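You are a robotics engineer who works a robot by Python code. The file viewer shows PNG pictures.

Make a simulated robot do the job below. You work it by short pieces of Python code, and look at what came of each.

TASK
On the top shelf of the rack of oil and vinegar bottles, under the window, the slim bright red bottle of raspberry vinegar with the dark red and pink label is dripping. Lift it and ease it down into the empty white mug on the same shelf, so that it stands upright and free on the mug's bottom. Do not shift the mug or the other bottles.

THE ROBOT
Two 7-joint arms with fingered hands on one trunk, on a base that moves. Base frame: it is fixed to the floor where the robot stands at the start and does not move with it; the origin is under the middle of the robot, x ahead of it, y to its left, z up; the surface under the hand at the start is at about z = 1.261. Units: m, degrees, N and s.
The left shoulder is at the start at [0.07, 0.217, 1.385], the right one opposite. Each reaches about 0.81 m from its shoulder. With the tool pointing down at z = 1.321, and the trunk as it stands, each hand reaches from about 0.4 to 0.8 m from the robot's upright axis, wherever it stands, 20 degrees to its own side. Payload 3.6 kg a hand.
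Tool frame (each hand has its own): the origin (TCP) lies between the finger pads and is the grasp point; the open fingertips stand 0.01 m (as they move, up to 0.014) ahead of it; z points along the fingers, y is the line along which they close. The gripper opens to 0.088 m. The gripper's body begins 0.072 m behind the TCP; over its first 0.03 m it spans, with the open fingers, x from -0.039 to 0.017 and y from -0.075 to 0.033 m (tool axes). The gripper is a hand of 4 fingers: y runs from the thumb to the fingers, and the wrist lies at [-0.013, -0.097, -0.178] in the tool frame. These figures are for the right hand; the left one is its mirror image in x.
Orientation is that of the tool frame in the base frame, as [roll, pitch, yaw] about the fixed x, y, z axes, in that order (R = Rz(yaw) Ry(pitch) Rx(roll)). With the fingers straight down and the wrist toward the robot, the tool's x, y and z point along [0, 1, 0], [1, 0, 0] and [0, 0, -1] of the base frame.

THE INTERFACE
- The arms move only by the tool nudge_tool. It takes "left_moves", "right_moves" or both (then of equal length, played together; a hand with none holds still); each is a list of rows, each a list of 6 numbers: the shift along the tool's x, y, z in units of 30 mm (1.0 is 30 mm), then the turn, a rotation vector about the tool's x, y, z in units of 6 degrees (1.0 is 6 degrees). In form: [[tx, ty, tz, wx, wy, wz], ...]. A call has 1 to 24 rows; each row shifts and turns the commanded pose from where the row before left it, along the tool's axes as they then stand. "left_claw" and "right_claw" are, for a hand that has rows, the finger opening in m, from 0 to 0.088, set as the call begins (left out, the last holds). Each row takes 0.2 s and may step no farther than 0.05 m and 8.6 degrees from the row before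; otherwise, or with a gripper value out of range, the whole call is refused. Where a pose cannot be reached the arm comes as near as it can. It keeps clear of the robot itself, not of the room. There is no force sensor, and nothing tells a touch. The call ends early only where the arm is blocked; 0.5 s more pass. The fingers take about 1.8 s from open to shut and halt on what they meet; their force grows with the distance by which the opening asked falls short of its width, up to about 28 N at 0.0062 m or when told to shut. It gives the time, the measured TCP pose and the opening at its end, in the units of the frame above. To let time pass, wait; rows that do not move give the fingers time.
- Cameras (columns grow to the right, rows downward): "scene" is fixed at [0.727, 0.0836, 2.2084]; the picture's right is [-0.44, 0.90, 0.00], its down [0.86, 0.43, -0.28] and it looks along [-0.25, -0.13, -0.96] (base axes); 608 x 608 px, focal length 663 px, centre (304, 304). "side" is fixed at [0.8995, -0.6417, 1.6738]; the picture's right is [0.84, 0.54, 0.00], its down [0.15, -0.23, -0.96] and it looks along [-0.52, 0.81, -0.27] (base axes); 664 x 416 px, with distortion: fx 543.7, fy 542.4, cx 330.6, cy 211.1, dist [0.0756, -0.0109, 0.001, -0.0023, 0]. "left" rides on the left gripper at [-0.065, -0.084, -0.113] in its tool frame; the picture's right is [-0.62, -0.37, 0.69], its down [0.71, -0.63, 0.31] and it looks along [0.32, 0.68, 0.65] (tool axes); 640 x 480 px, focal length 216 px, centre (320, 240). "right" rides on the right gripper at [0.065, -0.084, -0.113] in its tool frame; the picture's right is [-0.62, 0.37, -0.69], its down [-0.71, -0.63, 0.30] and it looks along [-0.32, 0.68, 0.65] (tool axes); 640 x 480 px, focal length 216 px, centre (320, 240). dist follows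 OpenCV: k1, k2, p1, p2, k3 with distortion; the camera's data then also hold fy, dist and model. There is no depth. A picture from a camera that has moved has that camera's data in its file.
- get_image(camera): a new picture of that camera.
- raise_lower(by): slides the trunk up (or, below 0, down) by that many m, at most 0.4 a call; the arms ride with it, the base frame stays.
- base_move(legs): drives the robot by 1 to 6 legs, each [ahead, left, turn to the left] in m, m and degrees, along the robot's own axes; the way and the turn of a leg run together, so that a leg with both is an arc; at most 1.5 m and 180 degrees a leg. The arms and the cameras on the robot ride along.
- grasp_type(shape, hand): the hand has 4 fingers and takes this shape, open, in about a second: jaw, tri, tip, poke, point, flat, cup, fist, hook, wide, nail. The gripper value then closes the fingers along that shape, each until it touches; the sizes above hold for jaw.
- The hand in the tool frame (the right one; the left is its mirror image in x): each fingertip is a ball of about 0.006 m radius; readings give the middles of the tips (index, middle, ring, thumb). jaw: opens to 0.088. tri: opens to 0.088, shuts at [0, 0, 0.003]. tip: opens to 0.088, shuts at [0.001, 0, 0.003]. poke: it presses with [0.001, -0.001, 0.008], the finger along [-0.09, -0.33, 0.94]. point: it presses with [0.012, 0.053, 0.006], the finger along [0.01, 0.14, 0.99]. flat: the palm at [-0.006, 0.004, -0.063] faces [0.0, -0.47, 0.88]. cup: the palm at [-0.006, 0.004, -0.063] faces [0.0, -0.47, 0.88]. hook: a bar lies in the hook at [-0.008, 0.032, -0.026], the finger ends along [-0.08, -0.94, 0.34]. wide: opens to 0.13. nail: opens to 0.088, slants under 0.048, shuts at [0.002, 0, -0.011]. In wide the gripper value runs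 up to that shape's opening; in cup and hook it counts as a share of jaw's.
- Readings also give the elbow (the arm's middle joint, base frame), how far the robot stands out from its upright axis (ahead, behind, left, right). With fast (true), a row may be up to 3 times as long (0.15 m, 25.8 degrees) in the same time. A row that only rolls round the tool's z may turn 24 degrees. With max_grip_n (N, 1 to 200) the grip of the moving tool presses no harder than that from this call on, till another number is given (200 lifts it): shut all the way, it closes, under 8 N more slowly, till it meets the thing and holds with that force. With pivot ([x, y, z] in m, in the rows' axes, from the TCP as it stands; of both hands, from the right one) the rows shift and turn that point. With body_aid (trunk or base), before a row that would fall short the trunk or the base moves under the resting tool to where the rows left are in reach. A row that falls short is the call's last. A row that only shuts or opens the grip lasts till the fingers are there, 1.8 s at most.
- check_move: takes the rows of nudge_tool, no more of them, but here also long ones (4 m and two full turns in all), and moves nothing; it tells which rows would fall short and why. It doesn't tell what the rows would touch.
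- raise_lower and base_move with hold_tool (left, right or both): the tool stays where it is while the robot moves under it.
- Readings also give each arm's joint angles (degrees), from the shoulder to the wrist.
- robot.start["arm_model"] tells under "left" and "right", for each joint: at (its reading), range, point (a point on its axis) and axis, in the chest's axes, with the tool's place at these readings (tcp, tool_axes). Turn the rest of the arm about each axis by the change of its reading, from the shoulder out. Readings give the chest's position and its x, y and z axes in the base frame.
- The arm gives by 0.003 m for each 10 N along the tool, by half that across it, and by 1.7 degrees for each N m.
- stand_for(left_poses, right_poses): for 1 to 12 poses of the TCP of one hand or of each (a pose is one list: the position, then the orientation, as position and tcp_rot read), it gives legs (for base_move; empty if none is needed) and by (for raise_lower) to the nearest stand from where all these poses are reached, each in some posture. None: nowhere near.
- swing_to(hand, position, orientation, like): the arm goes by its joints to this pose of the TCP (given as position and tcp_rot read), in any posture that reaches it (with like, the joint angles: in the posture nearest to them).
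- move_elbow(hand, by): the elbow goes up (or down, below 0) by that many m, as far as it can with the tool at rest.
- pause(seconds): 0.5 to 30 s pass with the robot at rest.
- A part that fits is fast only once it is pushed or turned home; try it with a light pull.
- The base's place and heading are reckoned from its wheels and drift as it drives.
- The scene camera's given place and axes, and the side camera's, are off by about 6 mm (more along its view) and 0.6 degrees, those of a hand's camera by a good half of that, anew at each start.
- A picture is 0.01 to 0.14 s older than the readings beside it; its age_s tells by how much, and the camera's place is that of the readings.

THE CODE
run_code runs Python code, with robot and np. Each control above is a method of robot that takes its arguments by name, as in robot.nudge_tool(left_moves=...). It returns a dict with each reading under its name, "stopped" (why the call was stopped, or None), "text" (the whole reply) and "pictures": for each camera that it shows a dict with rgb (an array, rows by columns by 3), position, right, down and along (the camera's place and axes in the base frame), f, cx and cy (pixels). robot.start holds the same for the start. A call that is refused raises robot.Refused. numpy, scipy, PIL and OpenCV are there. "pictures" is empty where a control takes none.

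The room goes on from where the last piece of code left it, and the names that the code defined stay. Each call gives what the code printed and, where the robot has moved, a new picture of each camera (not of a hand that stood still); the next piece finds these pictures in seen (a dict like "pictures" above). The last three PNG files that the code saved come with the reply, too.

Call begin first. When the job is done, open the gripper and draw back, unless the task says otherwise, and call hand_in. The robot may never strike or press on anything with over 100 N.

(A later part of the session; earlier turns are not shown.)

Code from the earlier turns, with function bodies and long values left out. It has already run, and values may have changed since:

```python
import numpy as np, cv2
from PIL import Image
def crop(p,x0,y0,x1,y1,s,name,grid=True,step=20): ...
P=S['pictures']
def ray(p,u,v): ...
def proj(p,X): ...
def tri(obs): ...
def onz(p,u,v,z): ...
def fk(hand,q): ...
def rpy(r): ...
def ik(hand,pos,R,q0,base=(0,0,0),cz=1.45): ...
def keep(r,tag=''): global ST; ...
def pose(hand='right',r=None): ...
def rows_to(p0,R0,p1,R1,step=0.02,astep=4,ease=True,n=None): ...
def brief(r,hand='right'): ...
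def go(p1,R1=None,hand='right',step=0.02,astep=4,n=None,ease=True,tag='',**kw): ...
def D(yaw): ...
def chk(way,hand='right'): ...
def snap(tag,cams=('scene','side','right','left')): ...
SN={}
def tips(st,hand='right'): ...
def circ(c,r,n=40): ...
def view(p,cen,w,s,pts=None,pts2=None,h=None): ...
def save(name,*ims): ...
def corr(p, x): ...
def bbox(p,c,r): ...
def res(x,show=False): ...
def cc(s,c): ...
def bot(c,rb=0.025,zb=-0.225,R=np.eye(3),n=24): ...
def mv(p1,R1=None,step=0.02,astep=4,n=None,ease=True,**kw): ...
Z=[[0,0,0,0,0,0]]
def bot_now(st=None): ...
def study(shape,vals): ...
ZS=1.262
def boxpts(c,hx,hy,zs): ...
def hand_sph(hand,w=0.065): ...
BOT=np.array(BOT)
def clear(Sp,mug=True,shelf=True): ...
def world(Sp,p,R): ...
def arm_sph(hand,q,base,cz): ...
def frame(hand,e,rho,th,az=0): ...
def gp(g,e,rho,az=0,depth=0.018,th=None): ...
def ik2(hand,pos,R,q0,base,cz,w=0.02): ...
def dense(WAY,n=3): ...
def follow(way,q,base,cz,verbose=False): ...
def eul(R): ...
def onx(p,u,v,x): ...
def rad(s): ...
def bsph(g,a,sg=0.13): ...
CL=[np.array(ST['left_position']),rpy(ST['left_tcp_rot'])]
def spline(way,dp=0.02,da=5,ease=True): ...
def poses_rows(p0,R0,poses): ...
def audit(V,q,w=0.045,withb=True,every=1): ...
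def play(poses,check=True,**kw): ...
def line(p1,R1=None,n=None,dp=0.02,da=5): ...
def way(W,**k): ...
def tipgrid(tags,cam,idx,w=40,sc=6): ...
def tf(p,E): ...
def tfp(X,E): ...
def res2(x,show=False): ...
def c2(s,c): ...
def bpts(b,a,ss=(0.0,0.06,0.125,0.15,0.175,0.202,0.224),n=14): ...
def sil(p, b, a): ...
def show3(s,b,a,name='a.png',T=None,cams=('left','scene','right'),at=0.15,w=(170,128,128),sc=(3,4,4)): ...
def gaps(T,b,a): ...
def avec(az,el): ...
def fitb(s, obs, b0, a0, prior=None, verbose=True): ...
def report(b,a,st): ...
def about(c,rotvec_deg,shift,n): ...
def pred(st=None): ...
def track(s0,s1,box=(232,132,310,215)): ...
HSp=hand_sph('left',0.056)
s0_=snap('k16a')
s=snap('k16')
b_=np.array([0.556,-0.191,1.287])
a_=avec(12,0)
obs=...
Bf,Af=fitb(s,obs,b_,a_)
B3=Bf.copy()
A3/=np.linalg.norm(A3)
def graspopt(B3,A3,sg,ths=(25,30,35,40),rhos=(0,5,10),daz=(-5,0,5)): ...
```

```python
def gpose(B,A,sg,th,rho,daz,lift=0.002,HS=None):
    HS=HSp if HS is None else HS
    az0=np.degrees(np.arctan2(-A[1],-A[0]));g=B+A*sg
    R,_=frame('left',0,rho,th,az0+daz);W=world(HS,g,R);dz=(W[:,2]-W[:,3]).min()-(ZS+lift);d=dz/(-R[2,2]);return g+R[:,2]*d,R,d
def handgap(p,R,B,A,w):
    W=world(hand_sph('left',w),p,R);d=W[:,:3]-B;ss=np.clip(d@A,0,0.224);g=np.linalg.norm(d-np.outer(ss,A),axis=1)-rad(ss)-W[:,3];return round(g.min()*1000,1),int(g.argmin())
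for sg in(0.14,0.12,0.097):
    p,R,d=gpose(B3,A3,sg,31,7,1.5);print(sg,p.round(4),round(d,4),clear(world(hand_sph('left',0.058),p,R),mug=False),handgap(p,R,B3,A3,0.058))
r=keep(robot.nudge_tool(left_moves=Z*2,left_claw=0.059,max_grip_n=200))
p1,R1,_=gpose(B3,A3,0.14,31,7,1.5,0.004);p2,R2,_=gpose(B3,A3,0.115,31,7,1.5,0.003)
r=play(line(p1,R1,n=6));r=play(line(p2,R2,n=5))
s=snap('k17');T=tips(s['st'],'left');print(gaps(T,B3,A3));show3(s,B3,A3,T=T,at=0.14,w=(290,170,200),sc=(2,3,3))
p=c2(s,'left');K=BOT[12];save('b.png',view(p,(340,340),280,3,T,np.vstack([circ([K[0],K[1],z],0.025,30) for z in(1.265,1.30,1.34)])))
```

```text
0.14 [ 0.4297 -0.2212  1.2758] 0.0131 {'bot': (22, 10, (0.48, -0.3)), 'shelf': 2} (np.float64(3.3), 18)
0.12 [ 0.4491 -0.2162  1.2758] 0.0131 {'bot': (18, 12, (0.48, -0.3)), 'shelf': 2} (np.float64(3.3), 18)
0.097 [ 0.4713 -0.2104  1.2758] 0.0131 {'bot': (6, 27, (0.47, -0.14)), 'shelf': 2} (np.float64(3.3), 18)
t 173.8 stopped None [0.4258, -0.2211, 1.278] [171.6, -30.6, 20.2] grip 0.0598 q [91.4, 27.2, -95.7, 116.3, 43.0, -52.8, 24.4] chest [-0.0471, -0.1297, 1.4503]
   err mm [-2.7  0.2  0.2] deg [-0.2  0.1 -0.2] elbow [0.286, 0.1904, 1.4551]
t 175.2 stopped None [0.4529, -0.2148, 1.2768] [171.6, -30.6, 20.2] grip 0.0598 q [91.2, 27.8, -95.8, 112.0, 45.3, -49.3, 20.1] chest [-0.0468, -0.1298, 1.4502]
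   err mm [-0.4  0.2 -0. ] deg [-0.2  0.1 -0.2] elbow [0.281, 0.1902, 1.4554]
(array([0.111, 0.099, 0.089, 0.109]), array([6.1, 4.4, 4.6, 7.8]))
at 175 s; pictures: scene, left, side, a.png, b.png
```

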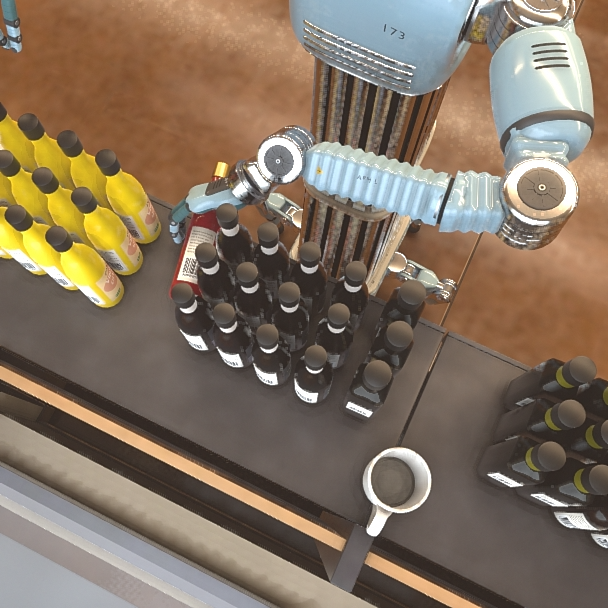

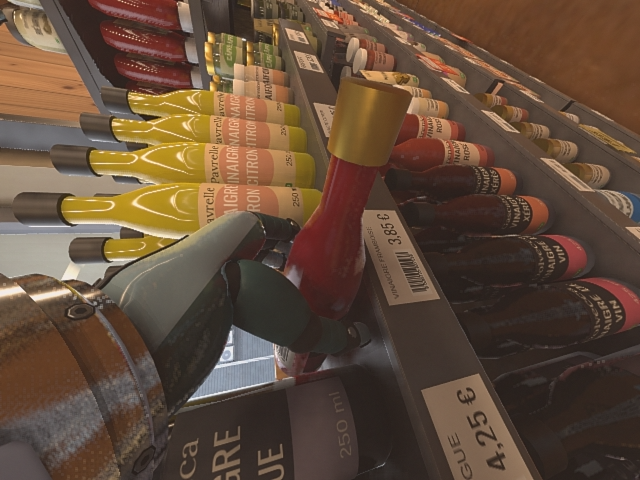

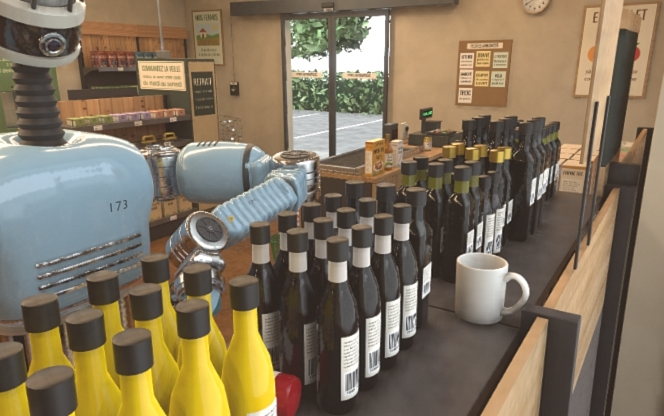

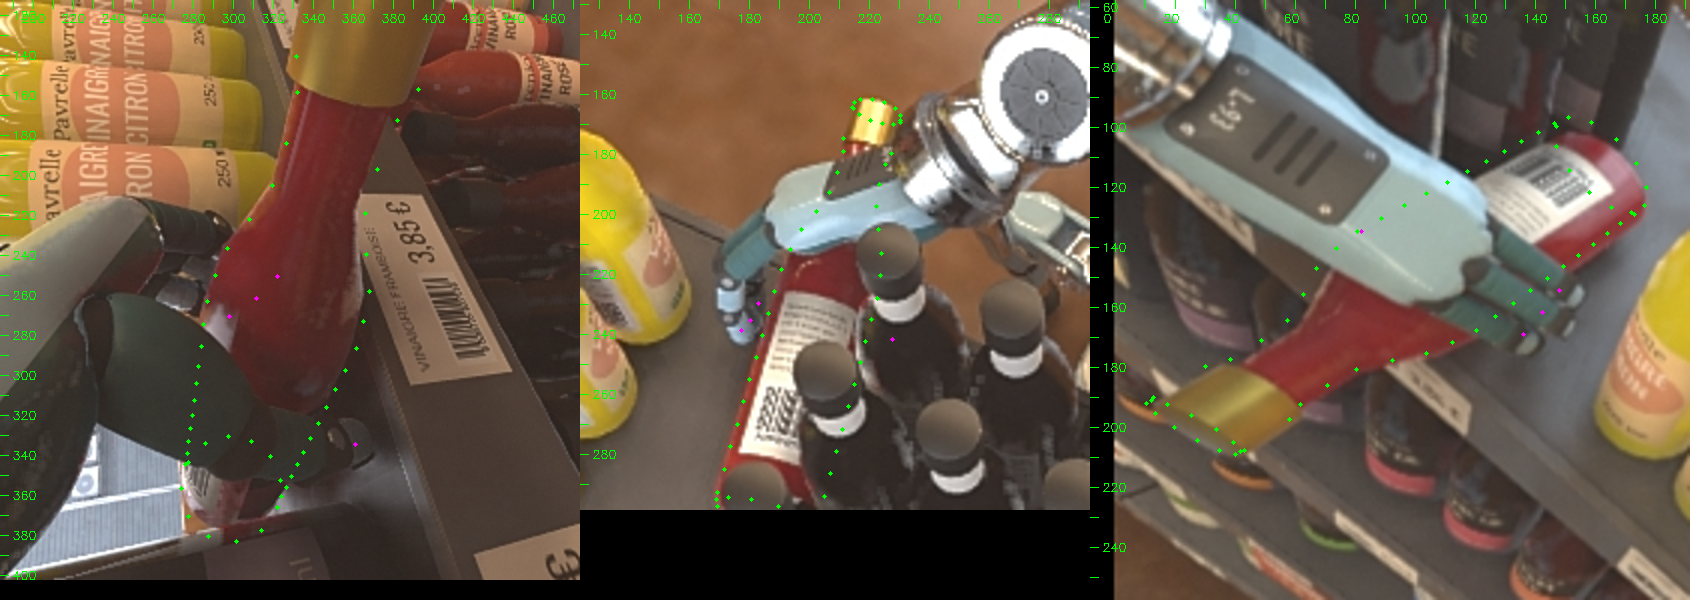

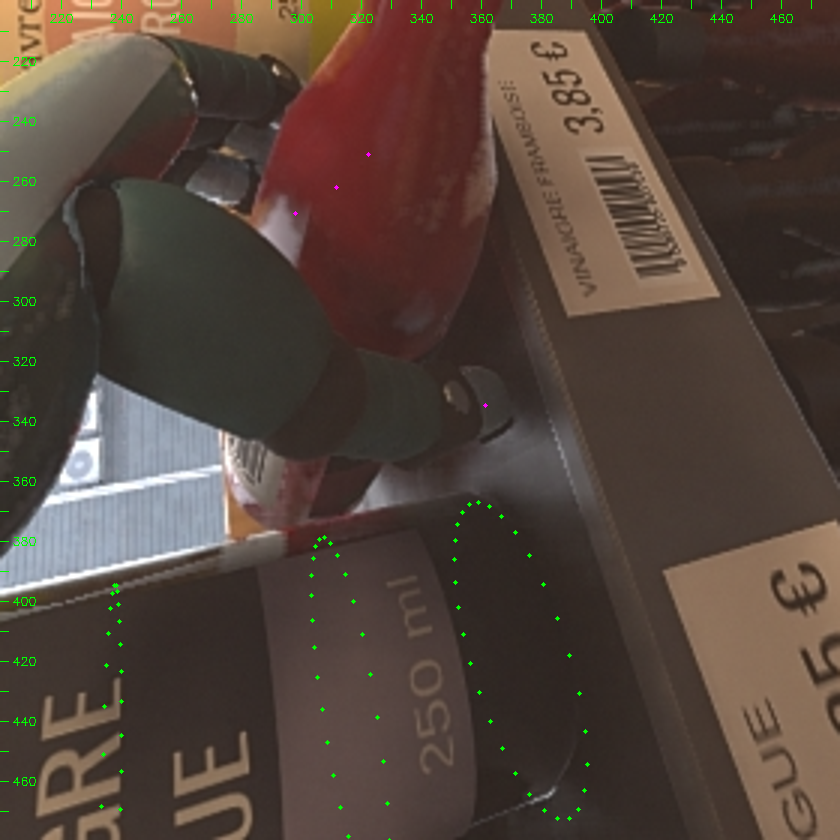

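```python
p3,R3,_=gpose(B3,A3,0.098,31,7,1.5,0.002);p3=p3+[0.0003,-0.0015,0]
print(clear(world(hand_sph('left',0.056),p3,R3),mug=False))
r=play(line(p3,R3,n=5),left_claw=0.055);print(r['left_fingertips'])
s=snap('k18');T=tips(s['st'],'left');print(gaps(T,B3,A3))
r=keep(robot.nudge_tool(left_moves=Z*4,left_claw=0.0,max_grip_n=6));brief(r,'left');print(r['left_fingertips'])
s=snap('k19');T=tips(s['st'],'left');print(gaps(T,B3,A3));show3(s,B3,A3,T=T,at=0.14,w=(290,170,200),sc=(2,3,3))
def diffim(s,name):
    a=np.asarray(P['side']['rgb']).astype(int);b=np.asarray(s['side']['rgb']).astype(int)
    d1=Image.fromarray(np.clip(np.abs(a-b)*4,0,255).astype(np.uint8)[190:416,100:550]).resize((900,452))
    a=np.asarray(P['scene']['rgb']).astype(int);b=np.asarray(s['scene']['rgb']).astype(int)
    d2=Image.fromarray(np.clip(np.abs(a-b)*4,0,255).astype(np.uint8)[100:552,:])
    Image.fromarray(np.hstack([np.array(d1),np.array(d2)])).save(name)
diffim(s,'b.png')
```

```text
{'bot': (8, 28, (0.47, -0.14)), 'shelf': 2}
t 176.7 stopped None [0.47, -0.212, 1.275] [171.6, -30.6, 20.2] grip 0.0555 q [91.1, 27.6, -95.8, 108.7, 47.4, -47.1, 17.0] chest [-0.0467, -0.1297, 1.4502]
   err mm [-0.7  0.2 -0.8] deg [-0.2  0.1 -0.2] elbow [0.2822, 0.1912, 1.4519]
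[[-0.0046, 0.0334, 0.0023], [0.0088, 0.0341, 0.003], [0.0223, 0.0345, -0.0006], [-0.0007, -0.0343, 0.0032]]
(array([0.094, 0.082, 0.072, 0.092]), array([7.1, 5.2, 3.9, 5.8]))
t 178.4 stopped None [0.4701, -0.2108, 1.274] [171.9, -30.6, 19.9] grip 0.0389 q [91.1, 27.6, -95.9, 108.7, 47.3, -47.1, 17.0] chest [-0.0461, -0.1286, 1.4503]
[[-0.005, 0.0229, 0.0028], [0.0092, 0.0268, 0.0029], [0.0232, 0.0305, -0.0004], [0.0005, -0.0273, 0.0012]]
(array([0.094, 0.082, 0.071, 0.091]), array([-2.1, -2.6, -1.3, -0.1]))
at 178 s; pictures: scene, left, side, a.png, b.png
```

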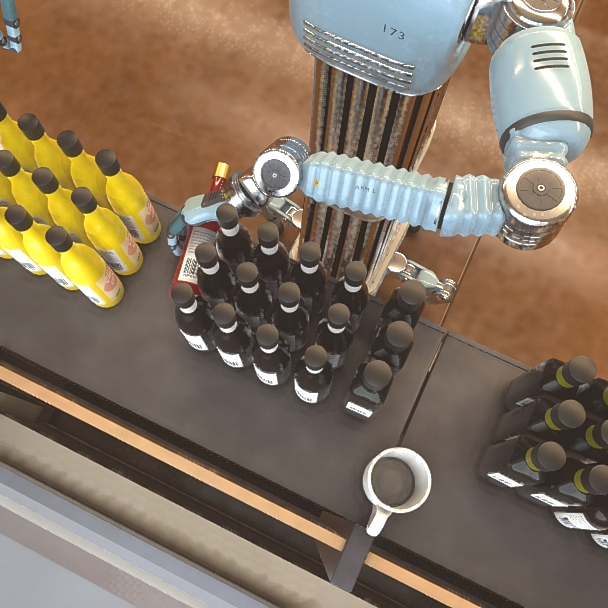

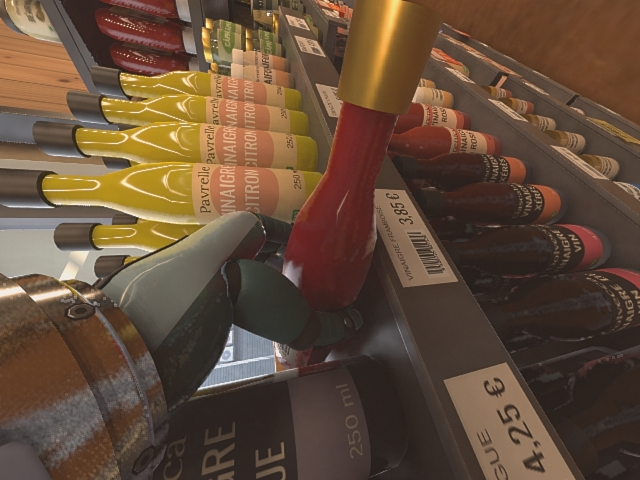

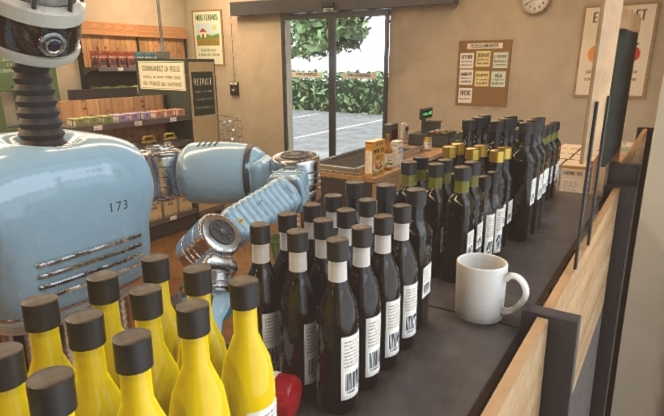

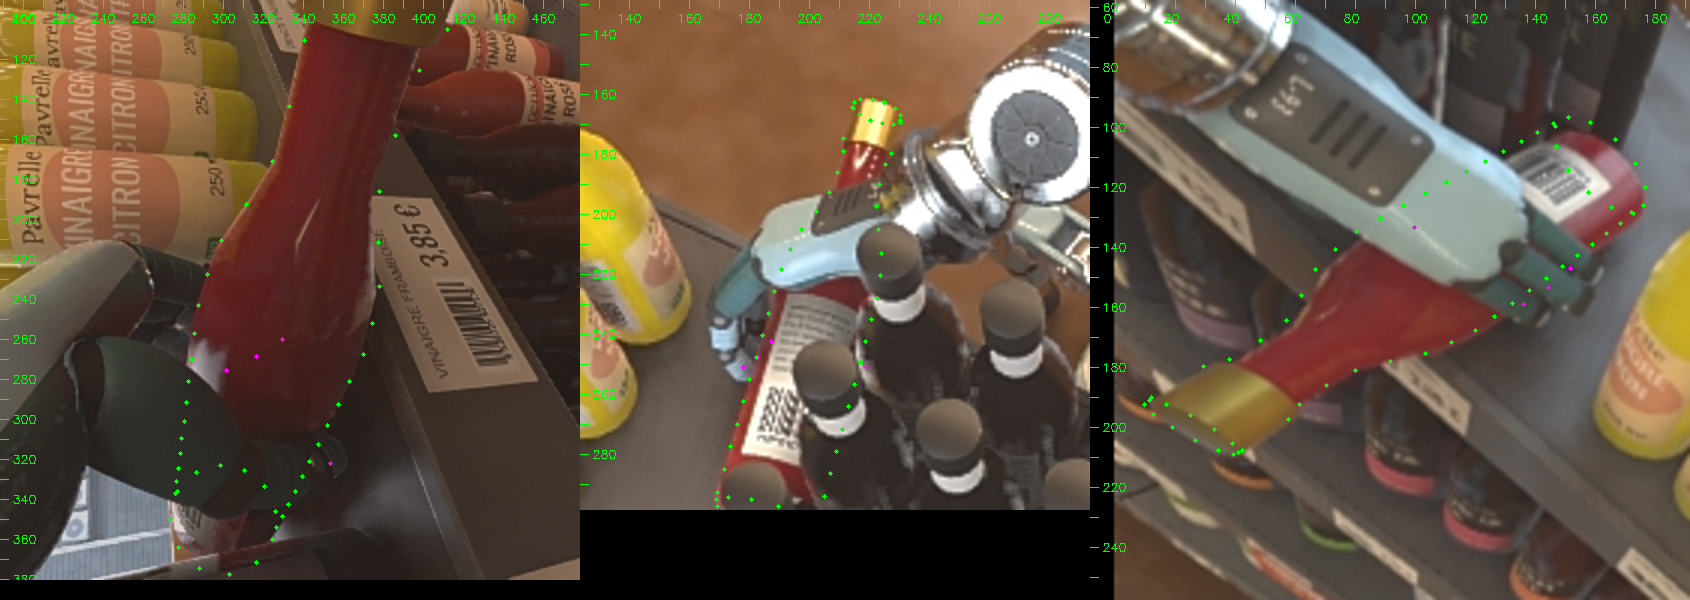

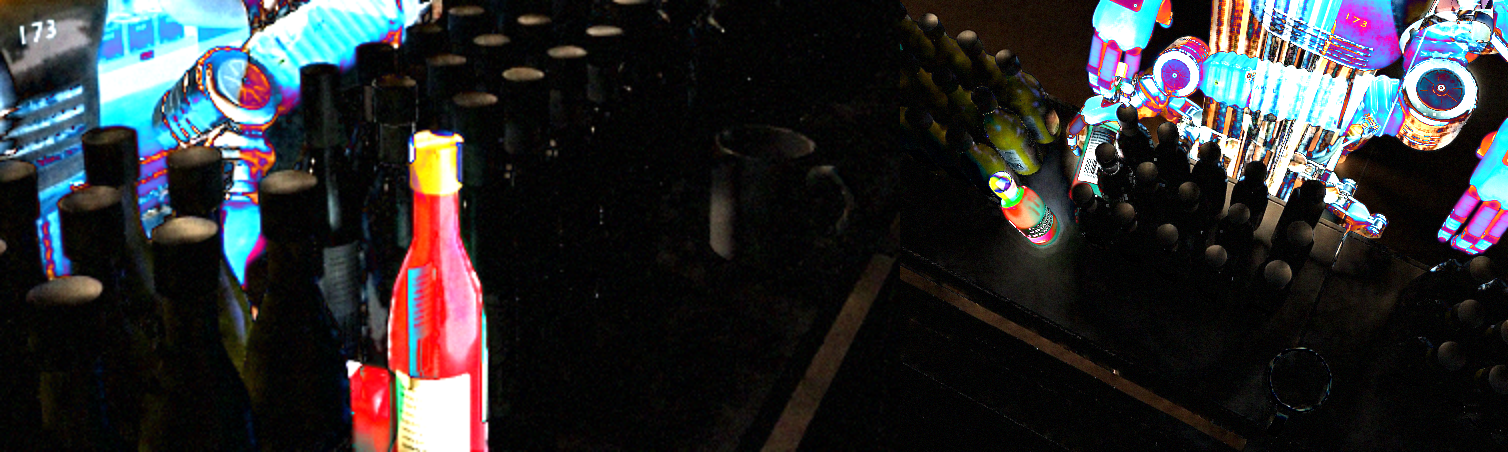

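```python
p,R=CL;bT=R.T@(B3-p);aT=R.T@A3
ps=about(B3+A3*0.09,[0,0,-6],[-0.006,-0.006,0.006],7)
b_=ps[-1][0]+ps[-1][1]@bT;a_=ps[-1][1]@aT
print(clear(world(hand_sph('left',0.045),*ps[-1])),clear(bsph(b_+a_*0.13,a_)))
r=keep(robot.nudge_tool(left_moves=Z*1,left_claw=0.0,max_grip_n=12))
r=play(ps);print(r['left_fingertips'])
s=snap('k20');b_,a_=pred();T=tips(s['st'],'left');print(b_,gaps(T,b_,a_));show3(s,b_,a_,T=T,at=0.14,w=(290,170,200),sc=(2,3,3))
```

```text
{'bot': (12, 40, (0.47, -0.14)), 'shelf': 9, 'mug': 335} {'bot': (12, 0, (0.53, -0.14)), 'shelf': 4, 'mug': 342}
t 181.4 stopped None [0.4655, -0.2179, 1.2816] [171.9, -30.6, 14.2] grip 0.0368 q [92.3, 28.3, -95.9, 108.8, 52.9, -43.3, 9.8] chest [-0.045, -0.1297, 1.4486]
   err mm [ 1.1  0.2 -0.2] deg [ 0.   0.2 -0. ] elbow [0.2826, 0.1929, 1.4577]
[[-0.0045, 0.0219, 0.0032], [0.0097, 0.0266, 0.0043], [0.0237, 0.0284, 0.0001], [0.0, -0.0265, 0.0025]]
[ 0.55424299 -0.20185489  1.293     ] (array([0.092, 0.079, 0.069, 0.09 ]), array([-2.4, -1.5, -1.9, -2.2]))
at 181 s; pictures: scene, left, side, a.png
```

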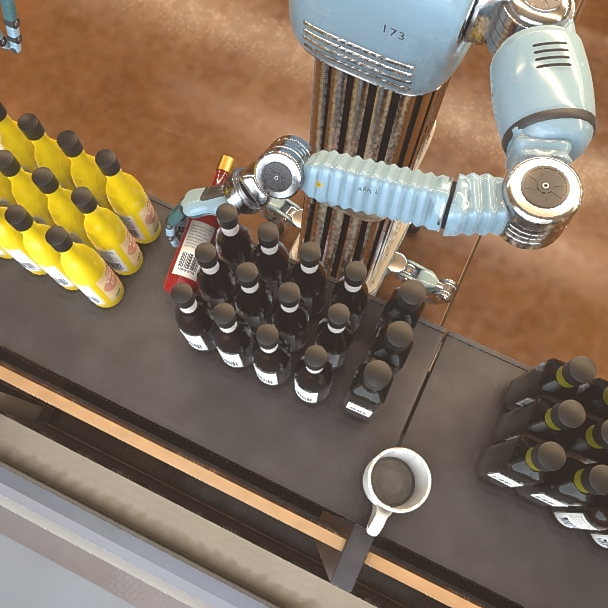

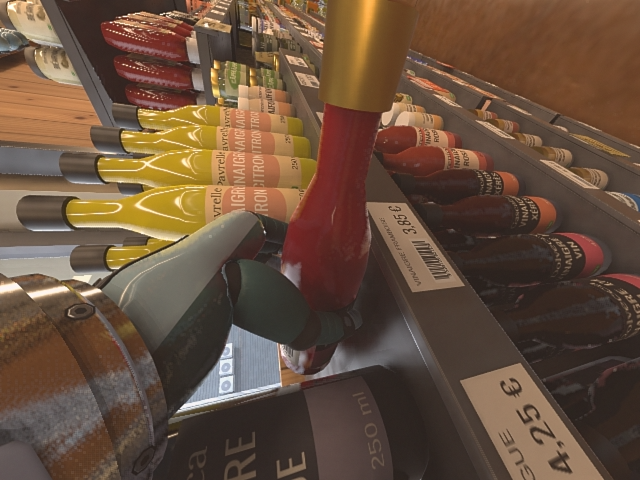

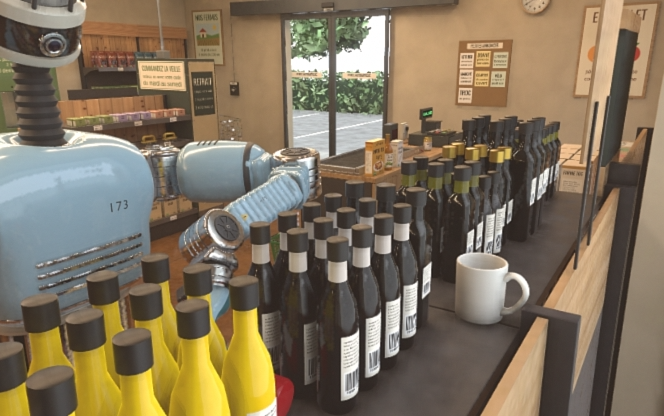

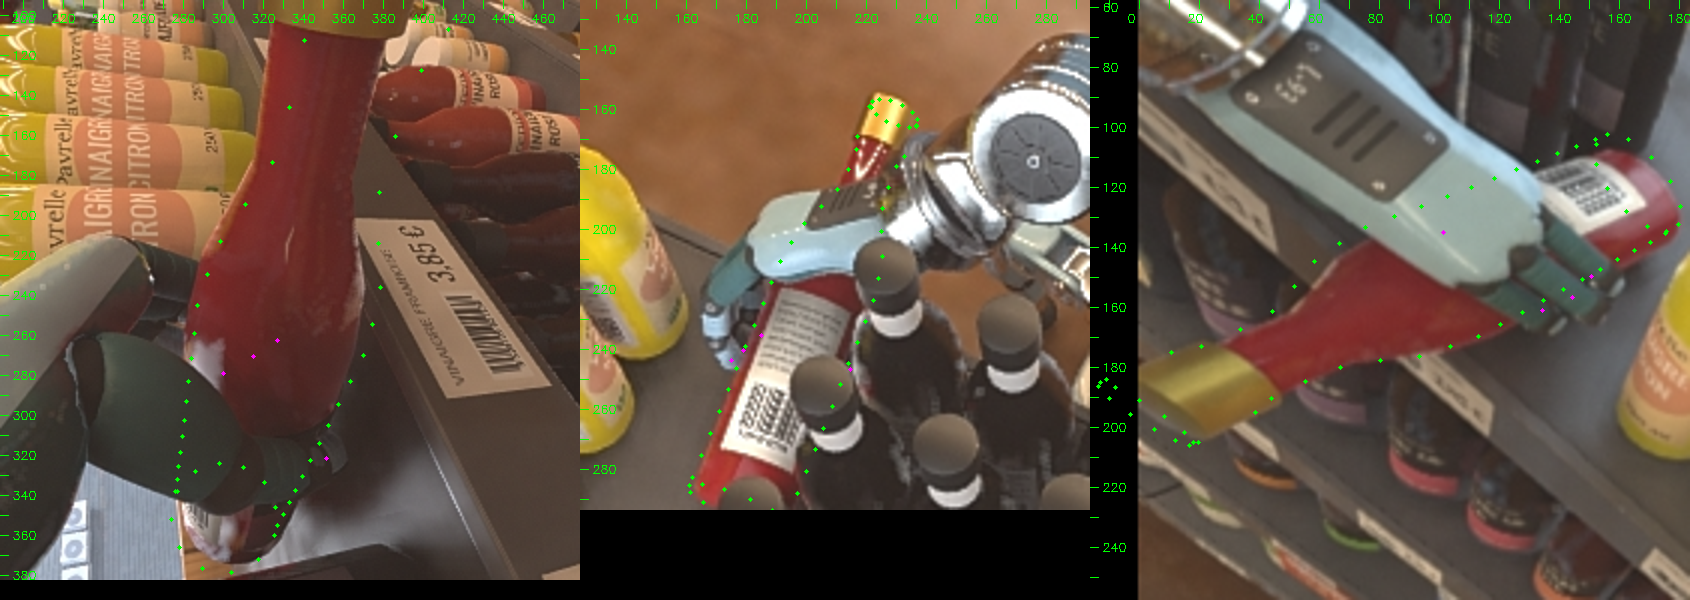

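```python
b_,a_=pred()
ps=about(b_+a_*0.09,[0,0,-3],[-0.004,0,0.012],6);print(clear(world(hand_sph('left',0.04),*ps[-1])))
r=play(ps,left_claw=0.0,max_grip_n=28);print(r['left_fingertips'])
ims=[]
for i in range(4):
    s=snap('k21_%d'%i);print(s['st']['time_s'],s['st']['left_grip_width'],s['st']['left_fingertips']);ims.append(view(s['left'],(320,200),190,2,h=400))
    if i<3:r=keep(robot.pause(seconds=1.5))
save('a.png',*ims)
b_,a_=pred();show3(s,b_,a_,'b.png',T=tips(s['st'],'left'),at=0.14,w=(290,170,200),sc=(2,3,3))
```

```text
{'bot': (13, 40, (0.47, -0.14)), 'shelf': 21, 'mug': 333}
t 182.9 stopped None [0.4594, -0.2164, 1.2931] [172.0, -30.9, 11.1] grip 0.0318 q [94.0, 29.3, -96.0, 109.7, 57.1, -41.7, 5.6] chest [-0.0462, -0.1285, 1.4517]
   err mm [-0.8  1.7 -0.7] deg [ 0.2 -0.1 -0. ] elbow [0.2815, 0.1975, 1.4687]
[[-0.0048, 0.0194, 0.0028], [0.0097, 0.0266, 0.0043], [0.0237, 0.0284, 0.0001], [-0.0004, -0.0251, 0.0021]]
182.9 0.0318 [[-0.0048, 0.0194, 0.0028], [0.0097, 0.0266, 0.0043], [0.0237, 0.0284, 0.0001], [-0.0004, -0.0251, 0.0021]]
184.4 0.0317 [[-0.0048, 0.0194, 0.0028], [0.0097, 0.0266, 0.0043], [0.0237, 0.0284, 0.0001], [-0.0004, -0.0251, 0.0021]]
185.9 0.0315 [[-0.0046, 0.0207, 0.0034], [0.0097, 0.0266, 0.0043], [0.0237, 0.0284, 0.0001], [-0.002, -0.025, 0.0023]]
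187.4 0.0315 [[-0.0046, 0.0207, 0.0034], [0.0097, 0.0266, 0.0043], [0.0237, 0.0284, 0.0001], [-0.0013, -0.0247, 0.002]]
at 187 s; pictures: scene, left, side, a.png, b.png
```

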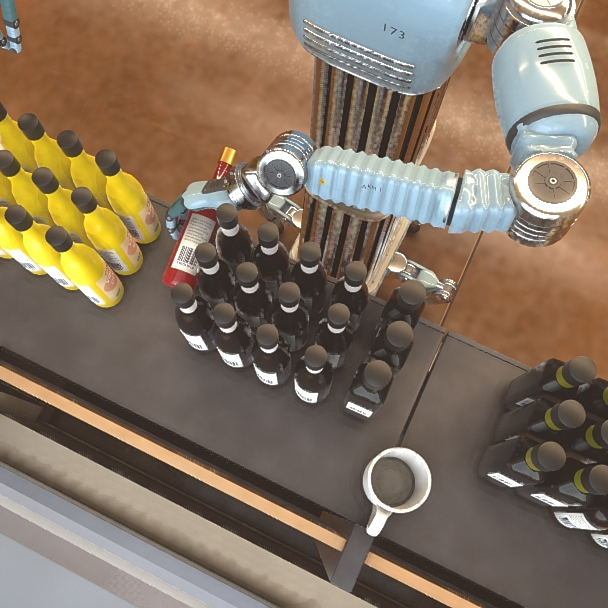

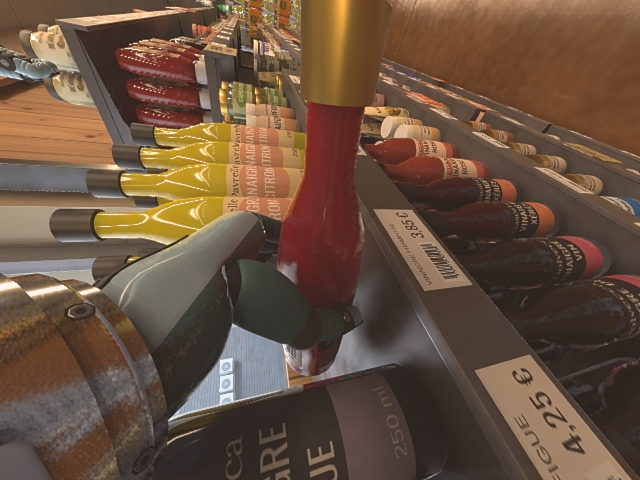

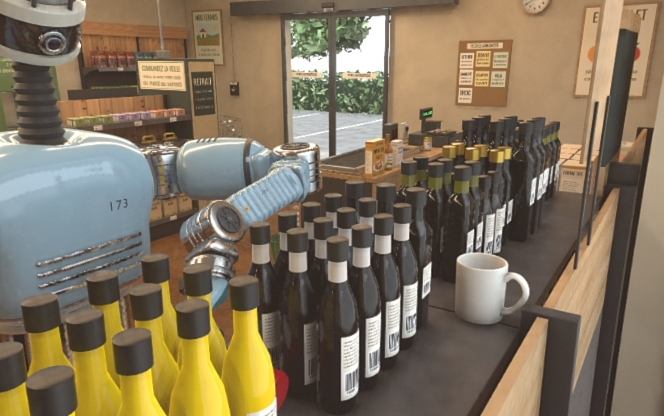

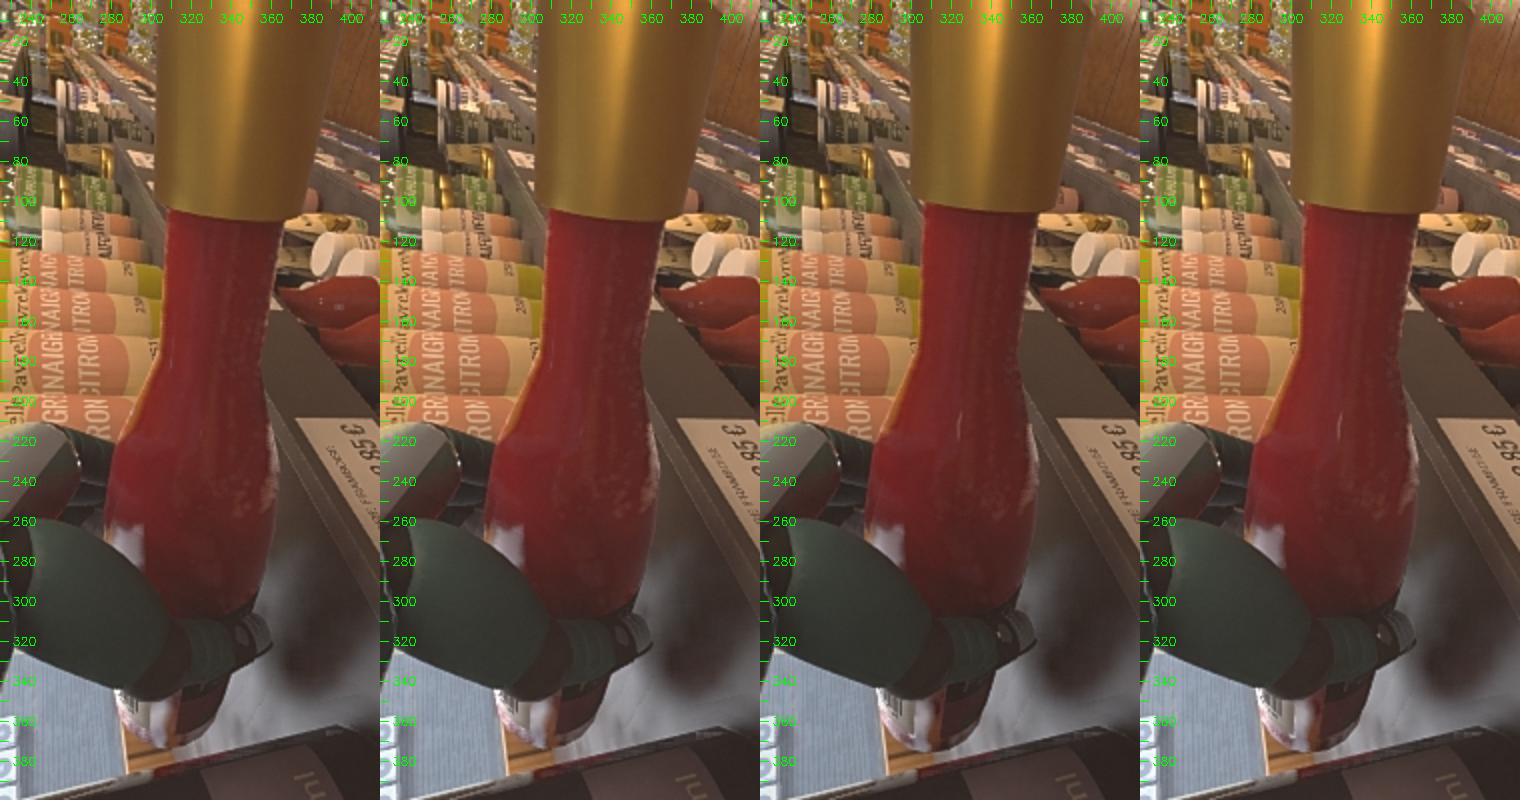

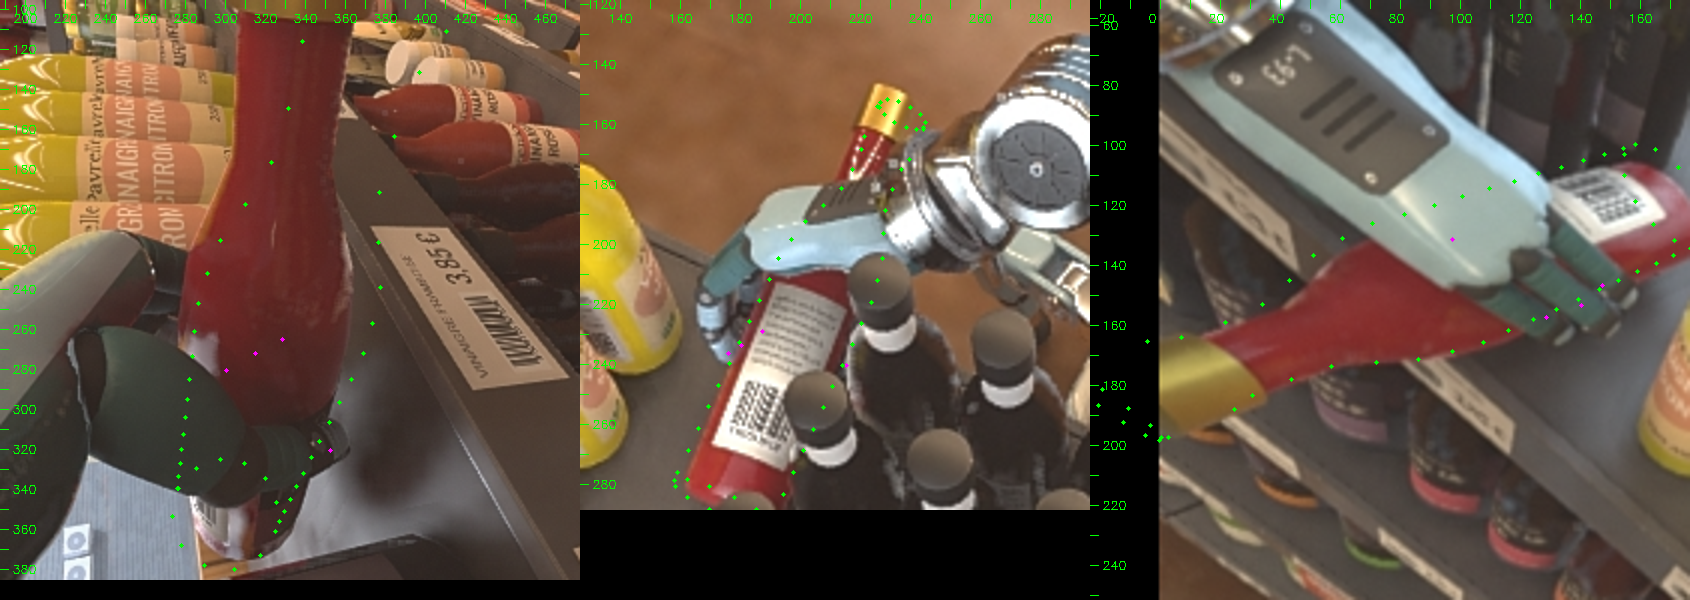

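```python
s=SN['k21_3']
save('a.png',view(s['left'],(335,100),140,4,h=200),view(s['left'],(320,290),140,4,h=200))
save('b.png',view(s['scene'],(200,218),100,5,h=160),view(s['side'],(275,385),50,10,h=80))
save('c.png',view(s['right'],(100,150),200,5,h=110))
```

```text
at 187 s; pictures: a.png, b.png, c.png
```

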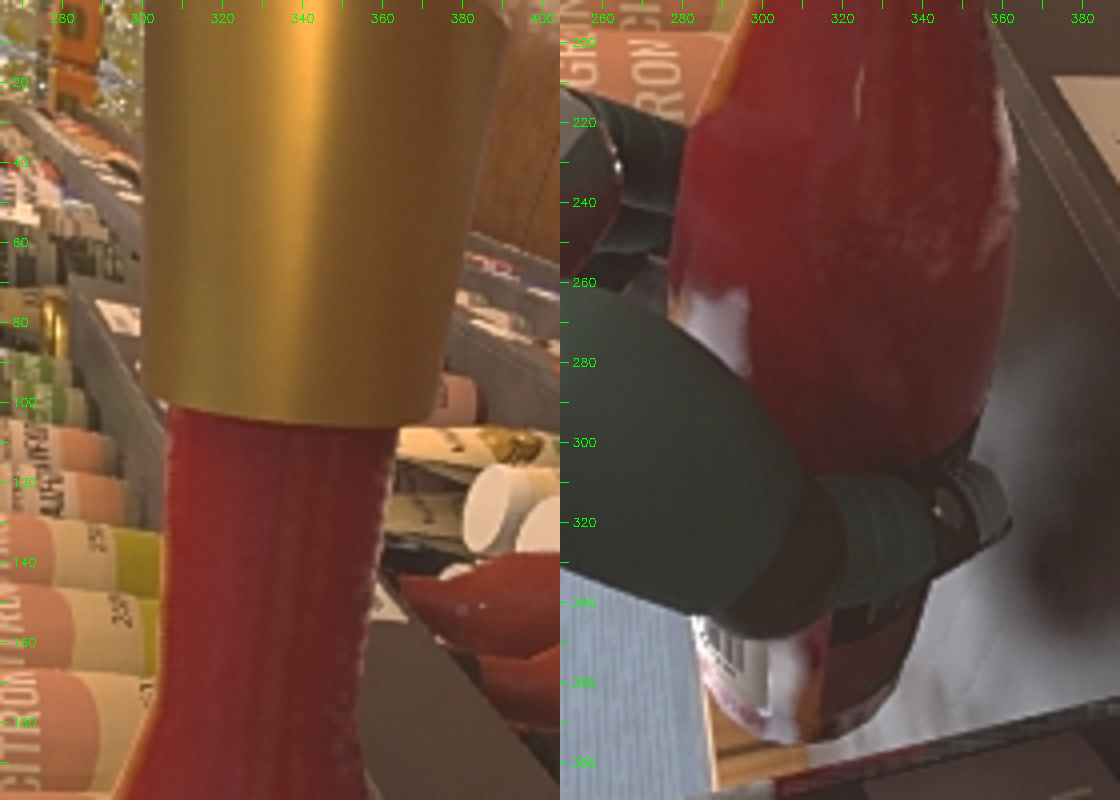

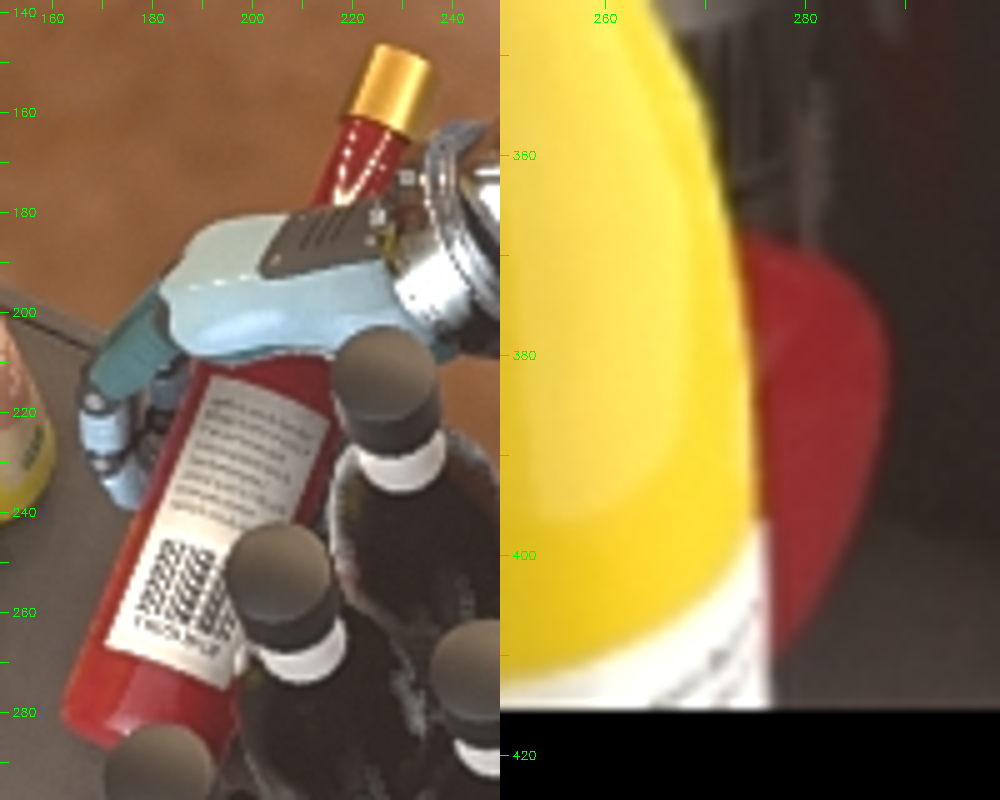

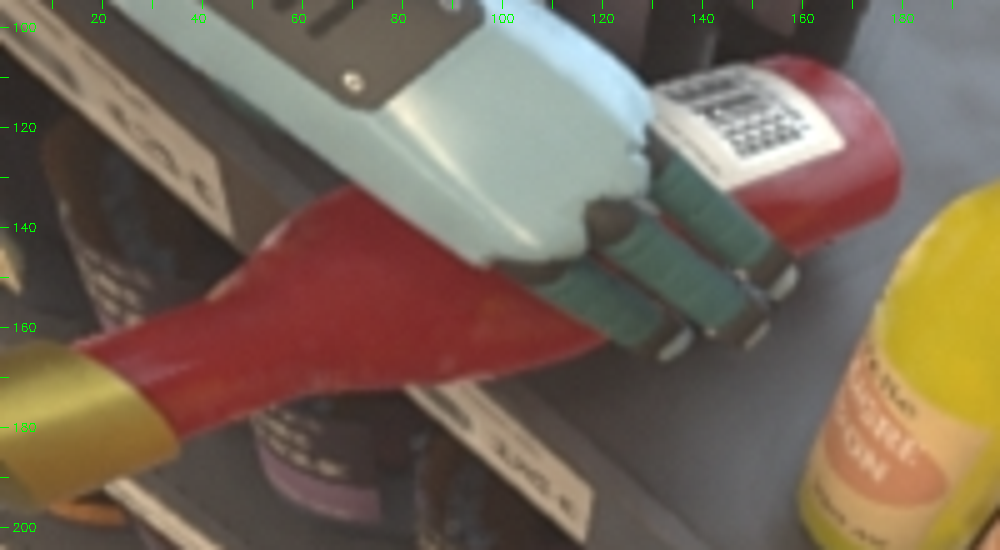

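```python
obs=[('left','cap',300.5,20),('left','cap',300,90),('left','cap',389,20),('left','cap',374,95),('left','e',306,115),('left','e',305,165),('left','e',362,120),('left','e',355,165),('left','e',277,255),('left','e',363.5,245),('left','e',358,290),('left','e',341,340),
('left','low',340,105.5),('left','base',312,375.5),
('scene','e',163,276),('scene','e',176,243),('scene','e',188,213),('scene','e',213.5,175),('scene','e',228.5,173),('scene','cap',221.5,153),('scene','cap',235,158),('scene','top',230,147),('scene','low',225,162),('scene','base',169,286),
('side','base',288.5,383),('side','base',283,402),
('right','e',140,104),('right','e',166,139),('right','e',110,162),('right','e',45,175.5),('right','e',25,156),('right','e',62,133)]
b_,a_=pred();Bf,Af=fitb(s,obs,b_,a_);report(Bf,Af,s['st'])
p,R=pose('left',s['st']);bT=R.T@(Bf-p);aT=R.T@Af
print('lowest',Bf[2]-0.025*np.sqrt(1-Af[2]**2),clear(bsph(Bf+Af*0.13,Af)))
W=world(hand_sph('left',0.036),p,R);d=W[:,:3]-Bf;ss=np.clip(d@Af,0,0.224);g=np.linalg.norm(d-np.outer(ss,Af),axis=1)-rad(ss)-W[:,3]
print([(i,round(ss[i],3),round(g[i]*1000)) for i in np.argsort(g)[:16]])
show3(s,Bf,Af,T=tips(s['st'],'left'),at=0.14,w=(290,170,200),sc=(2,3,3))
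```

```text
res mm [-0.1 -0.2 -0.4 -0.4 -0.6 -1.3 -1.1 -0.6 -0.8 -0.9  0.9 -0.3  0.3  2.9
 -0.  -0.2 -0.6 -1.5 -1.1 -2.3 -1.9  0.4  1.6  0.3  1.   0.5  2.   0.1
 -2.3 -0.6 -0.2 -3. ]
base [ 0.5484 -0.2036  1.2973] a [-0.986 -0.133  0.099] elev 5.7 az 7.7 | in tool: theta 36.7 side 1.3 s0 0.0987 gT [ 0.      0.0006 -0.016 ]
   tips s,gap (array([0.091, 0.079, 0.071, 0.088]), array([-3.7, -2.6, -2.6, -1.7]))
lowest 1.2724257649789965 {'bot': (12, 0, (0.53, -0.14)), 'shelf': 9, 'mug': 345}
[(np.int64(18), np.float64(0.071), -7), (np.int64(9), np.float64(0.081), -5), (np.int64(28), np.float64(0.093), -3), (np.int64(27), np.float64(0.087), -3), (np.int64(0), np.float64(0.092), -1), (np.int64(29), np.float64(0.099), -1), (np.int64(30), np.float64(0.099), -1), (np.int64(19), np.float64(0.076), 0), (np.int64(20), np.float64(0.076), 0), (np.int64(31), np.float64(0.108), 0), (np.int64(3), np.float64(0.107), 0), (np.int64(1), np.float64(0.098), 0), (np.int64(2), np.float64(0.098), 0), (np.int64(10), np.float64(0.086), 1), (np.int64(11), np.float64(0.086), 1), (np.int64(6), np.float64(0.123), 2)]
at 187 s; pictures: a.png
```

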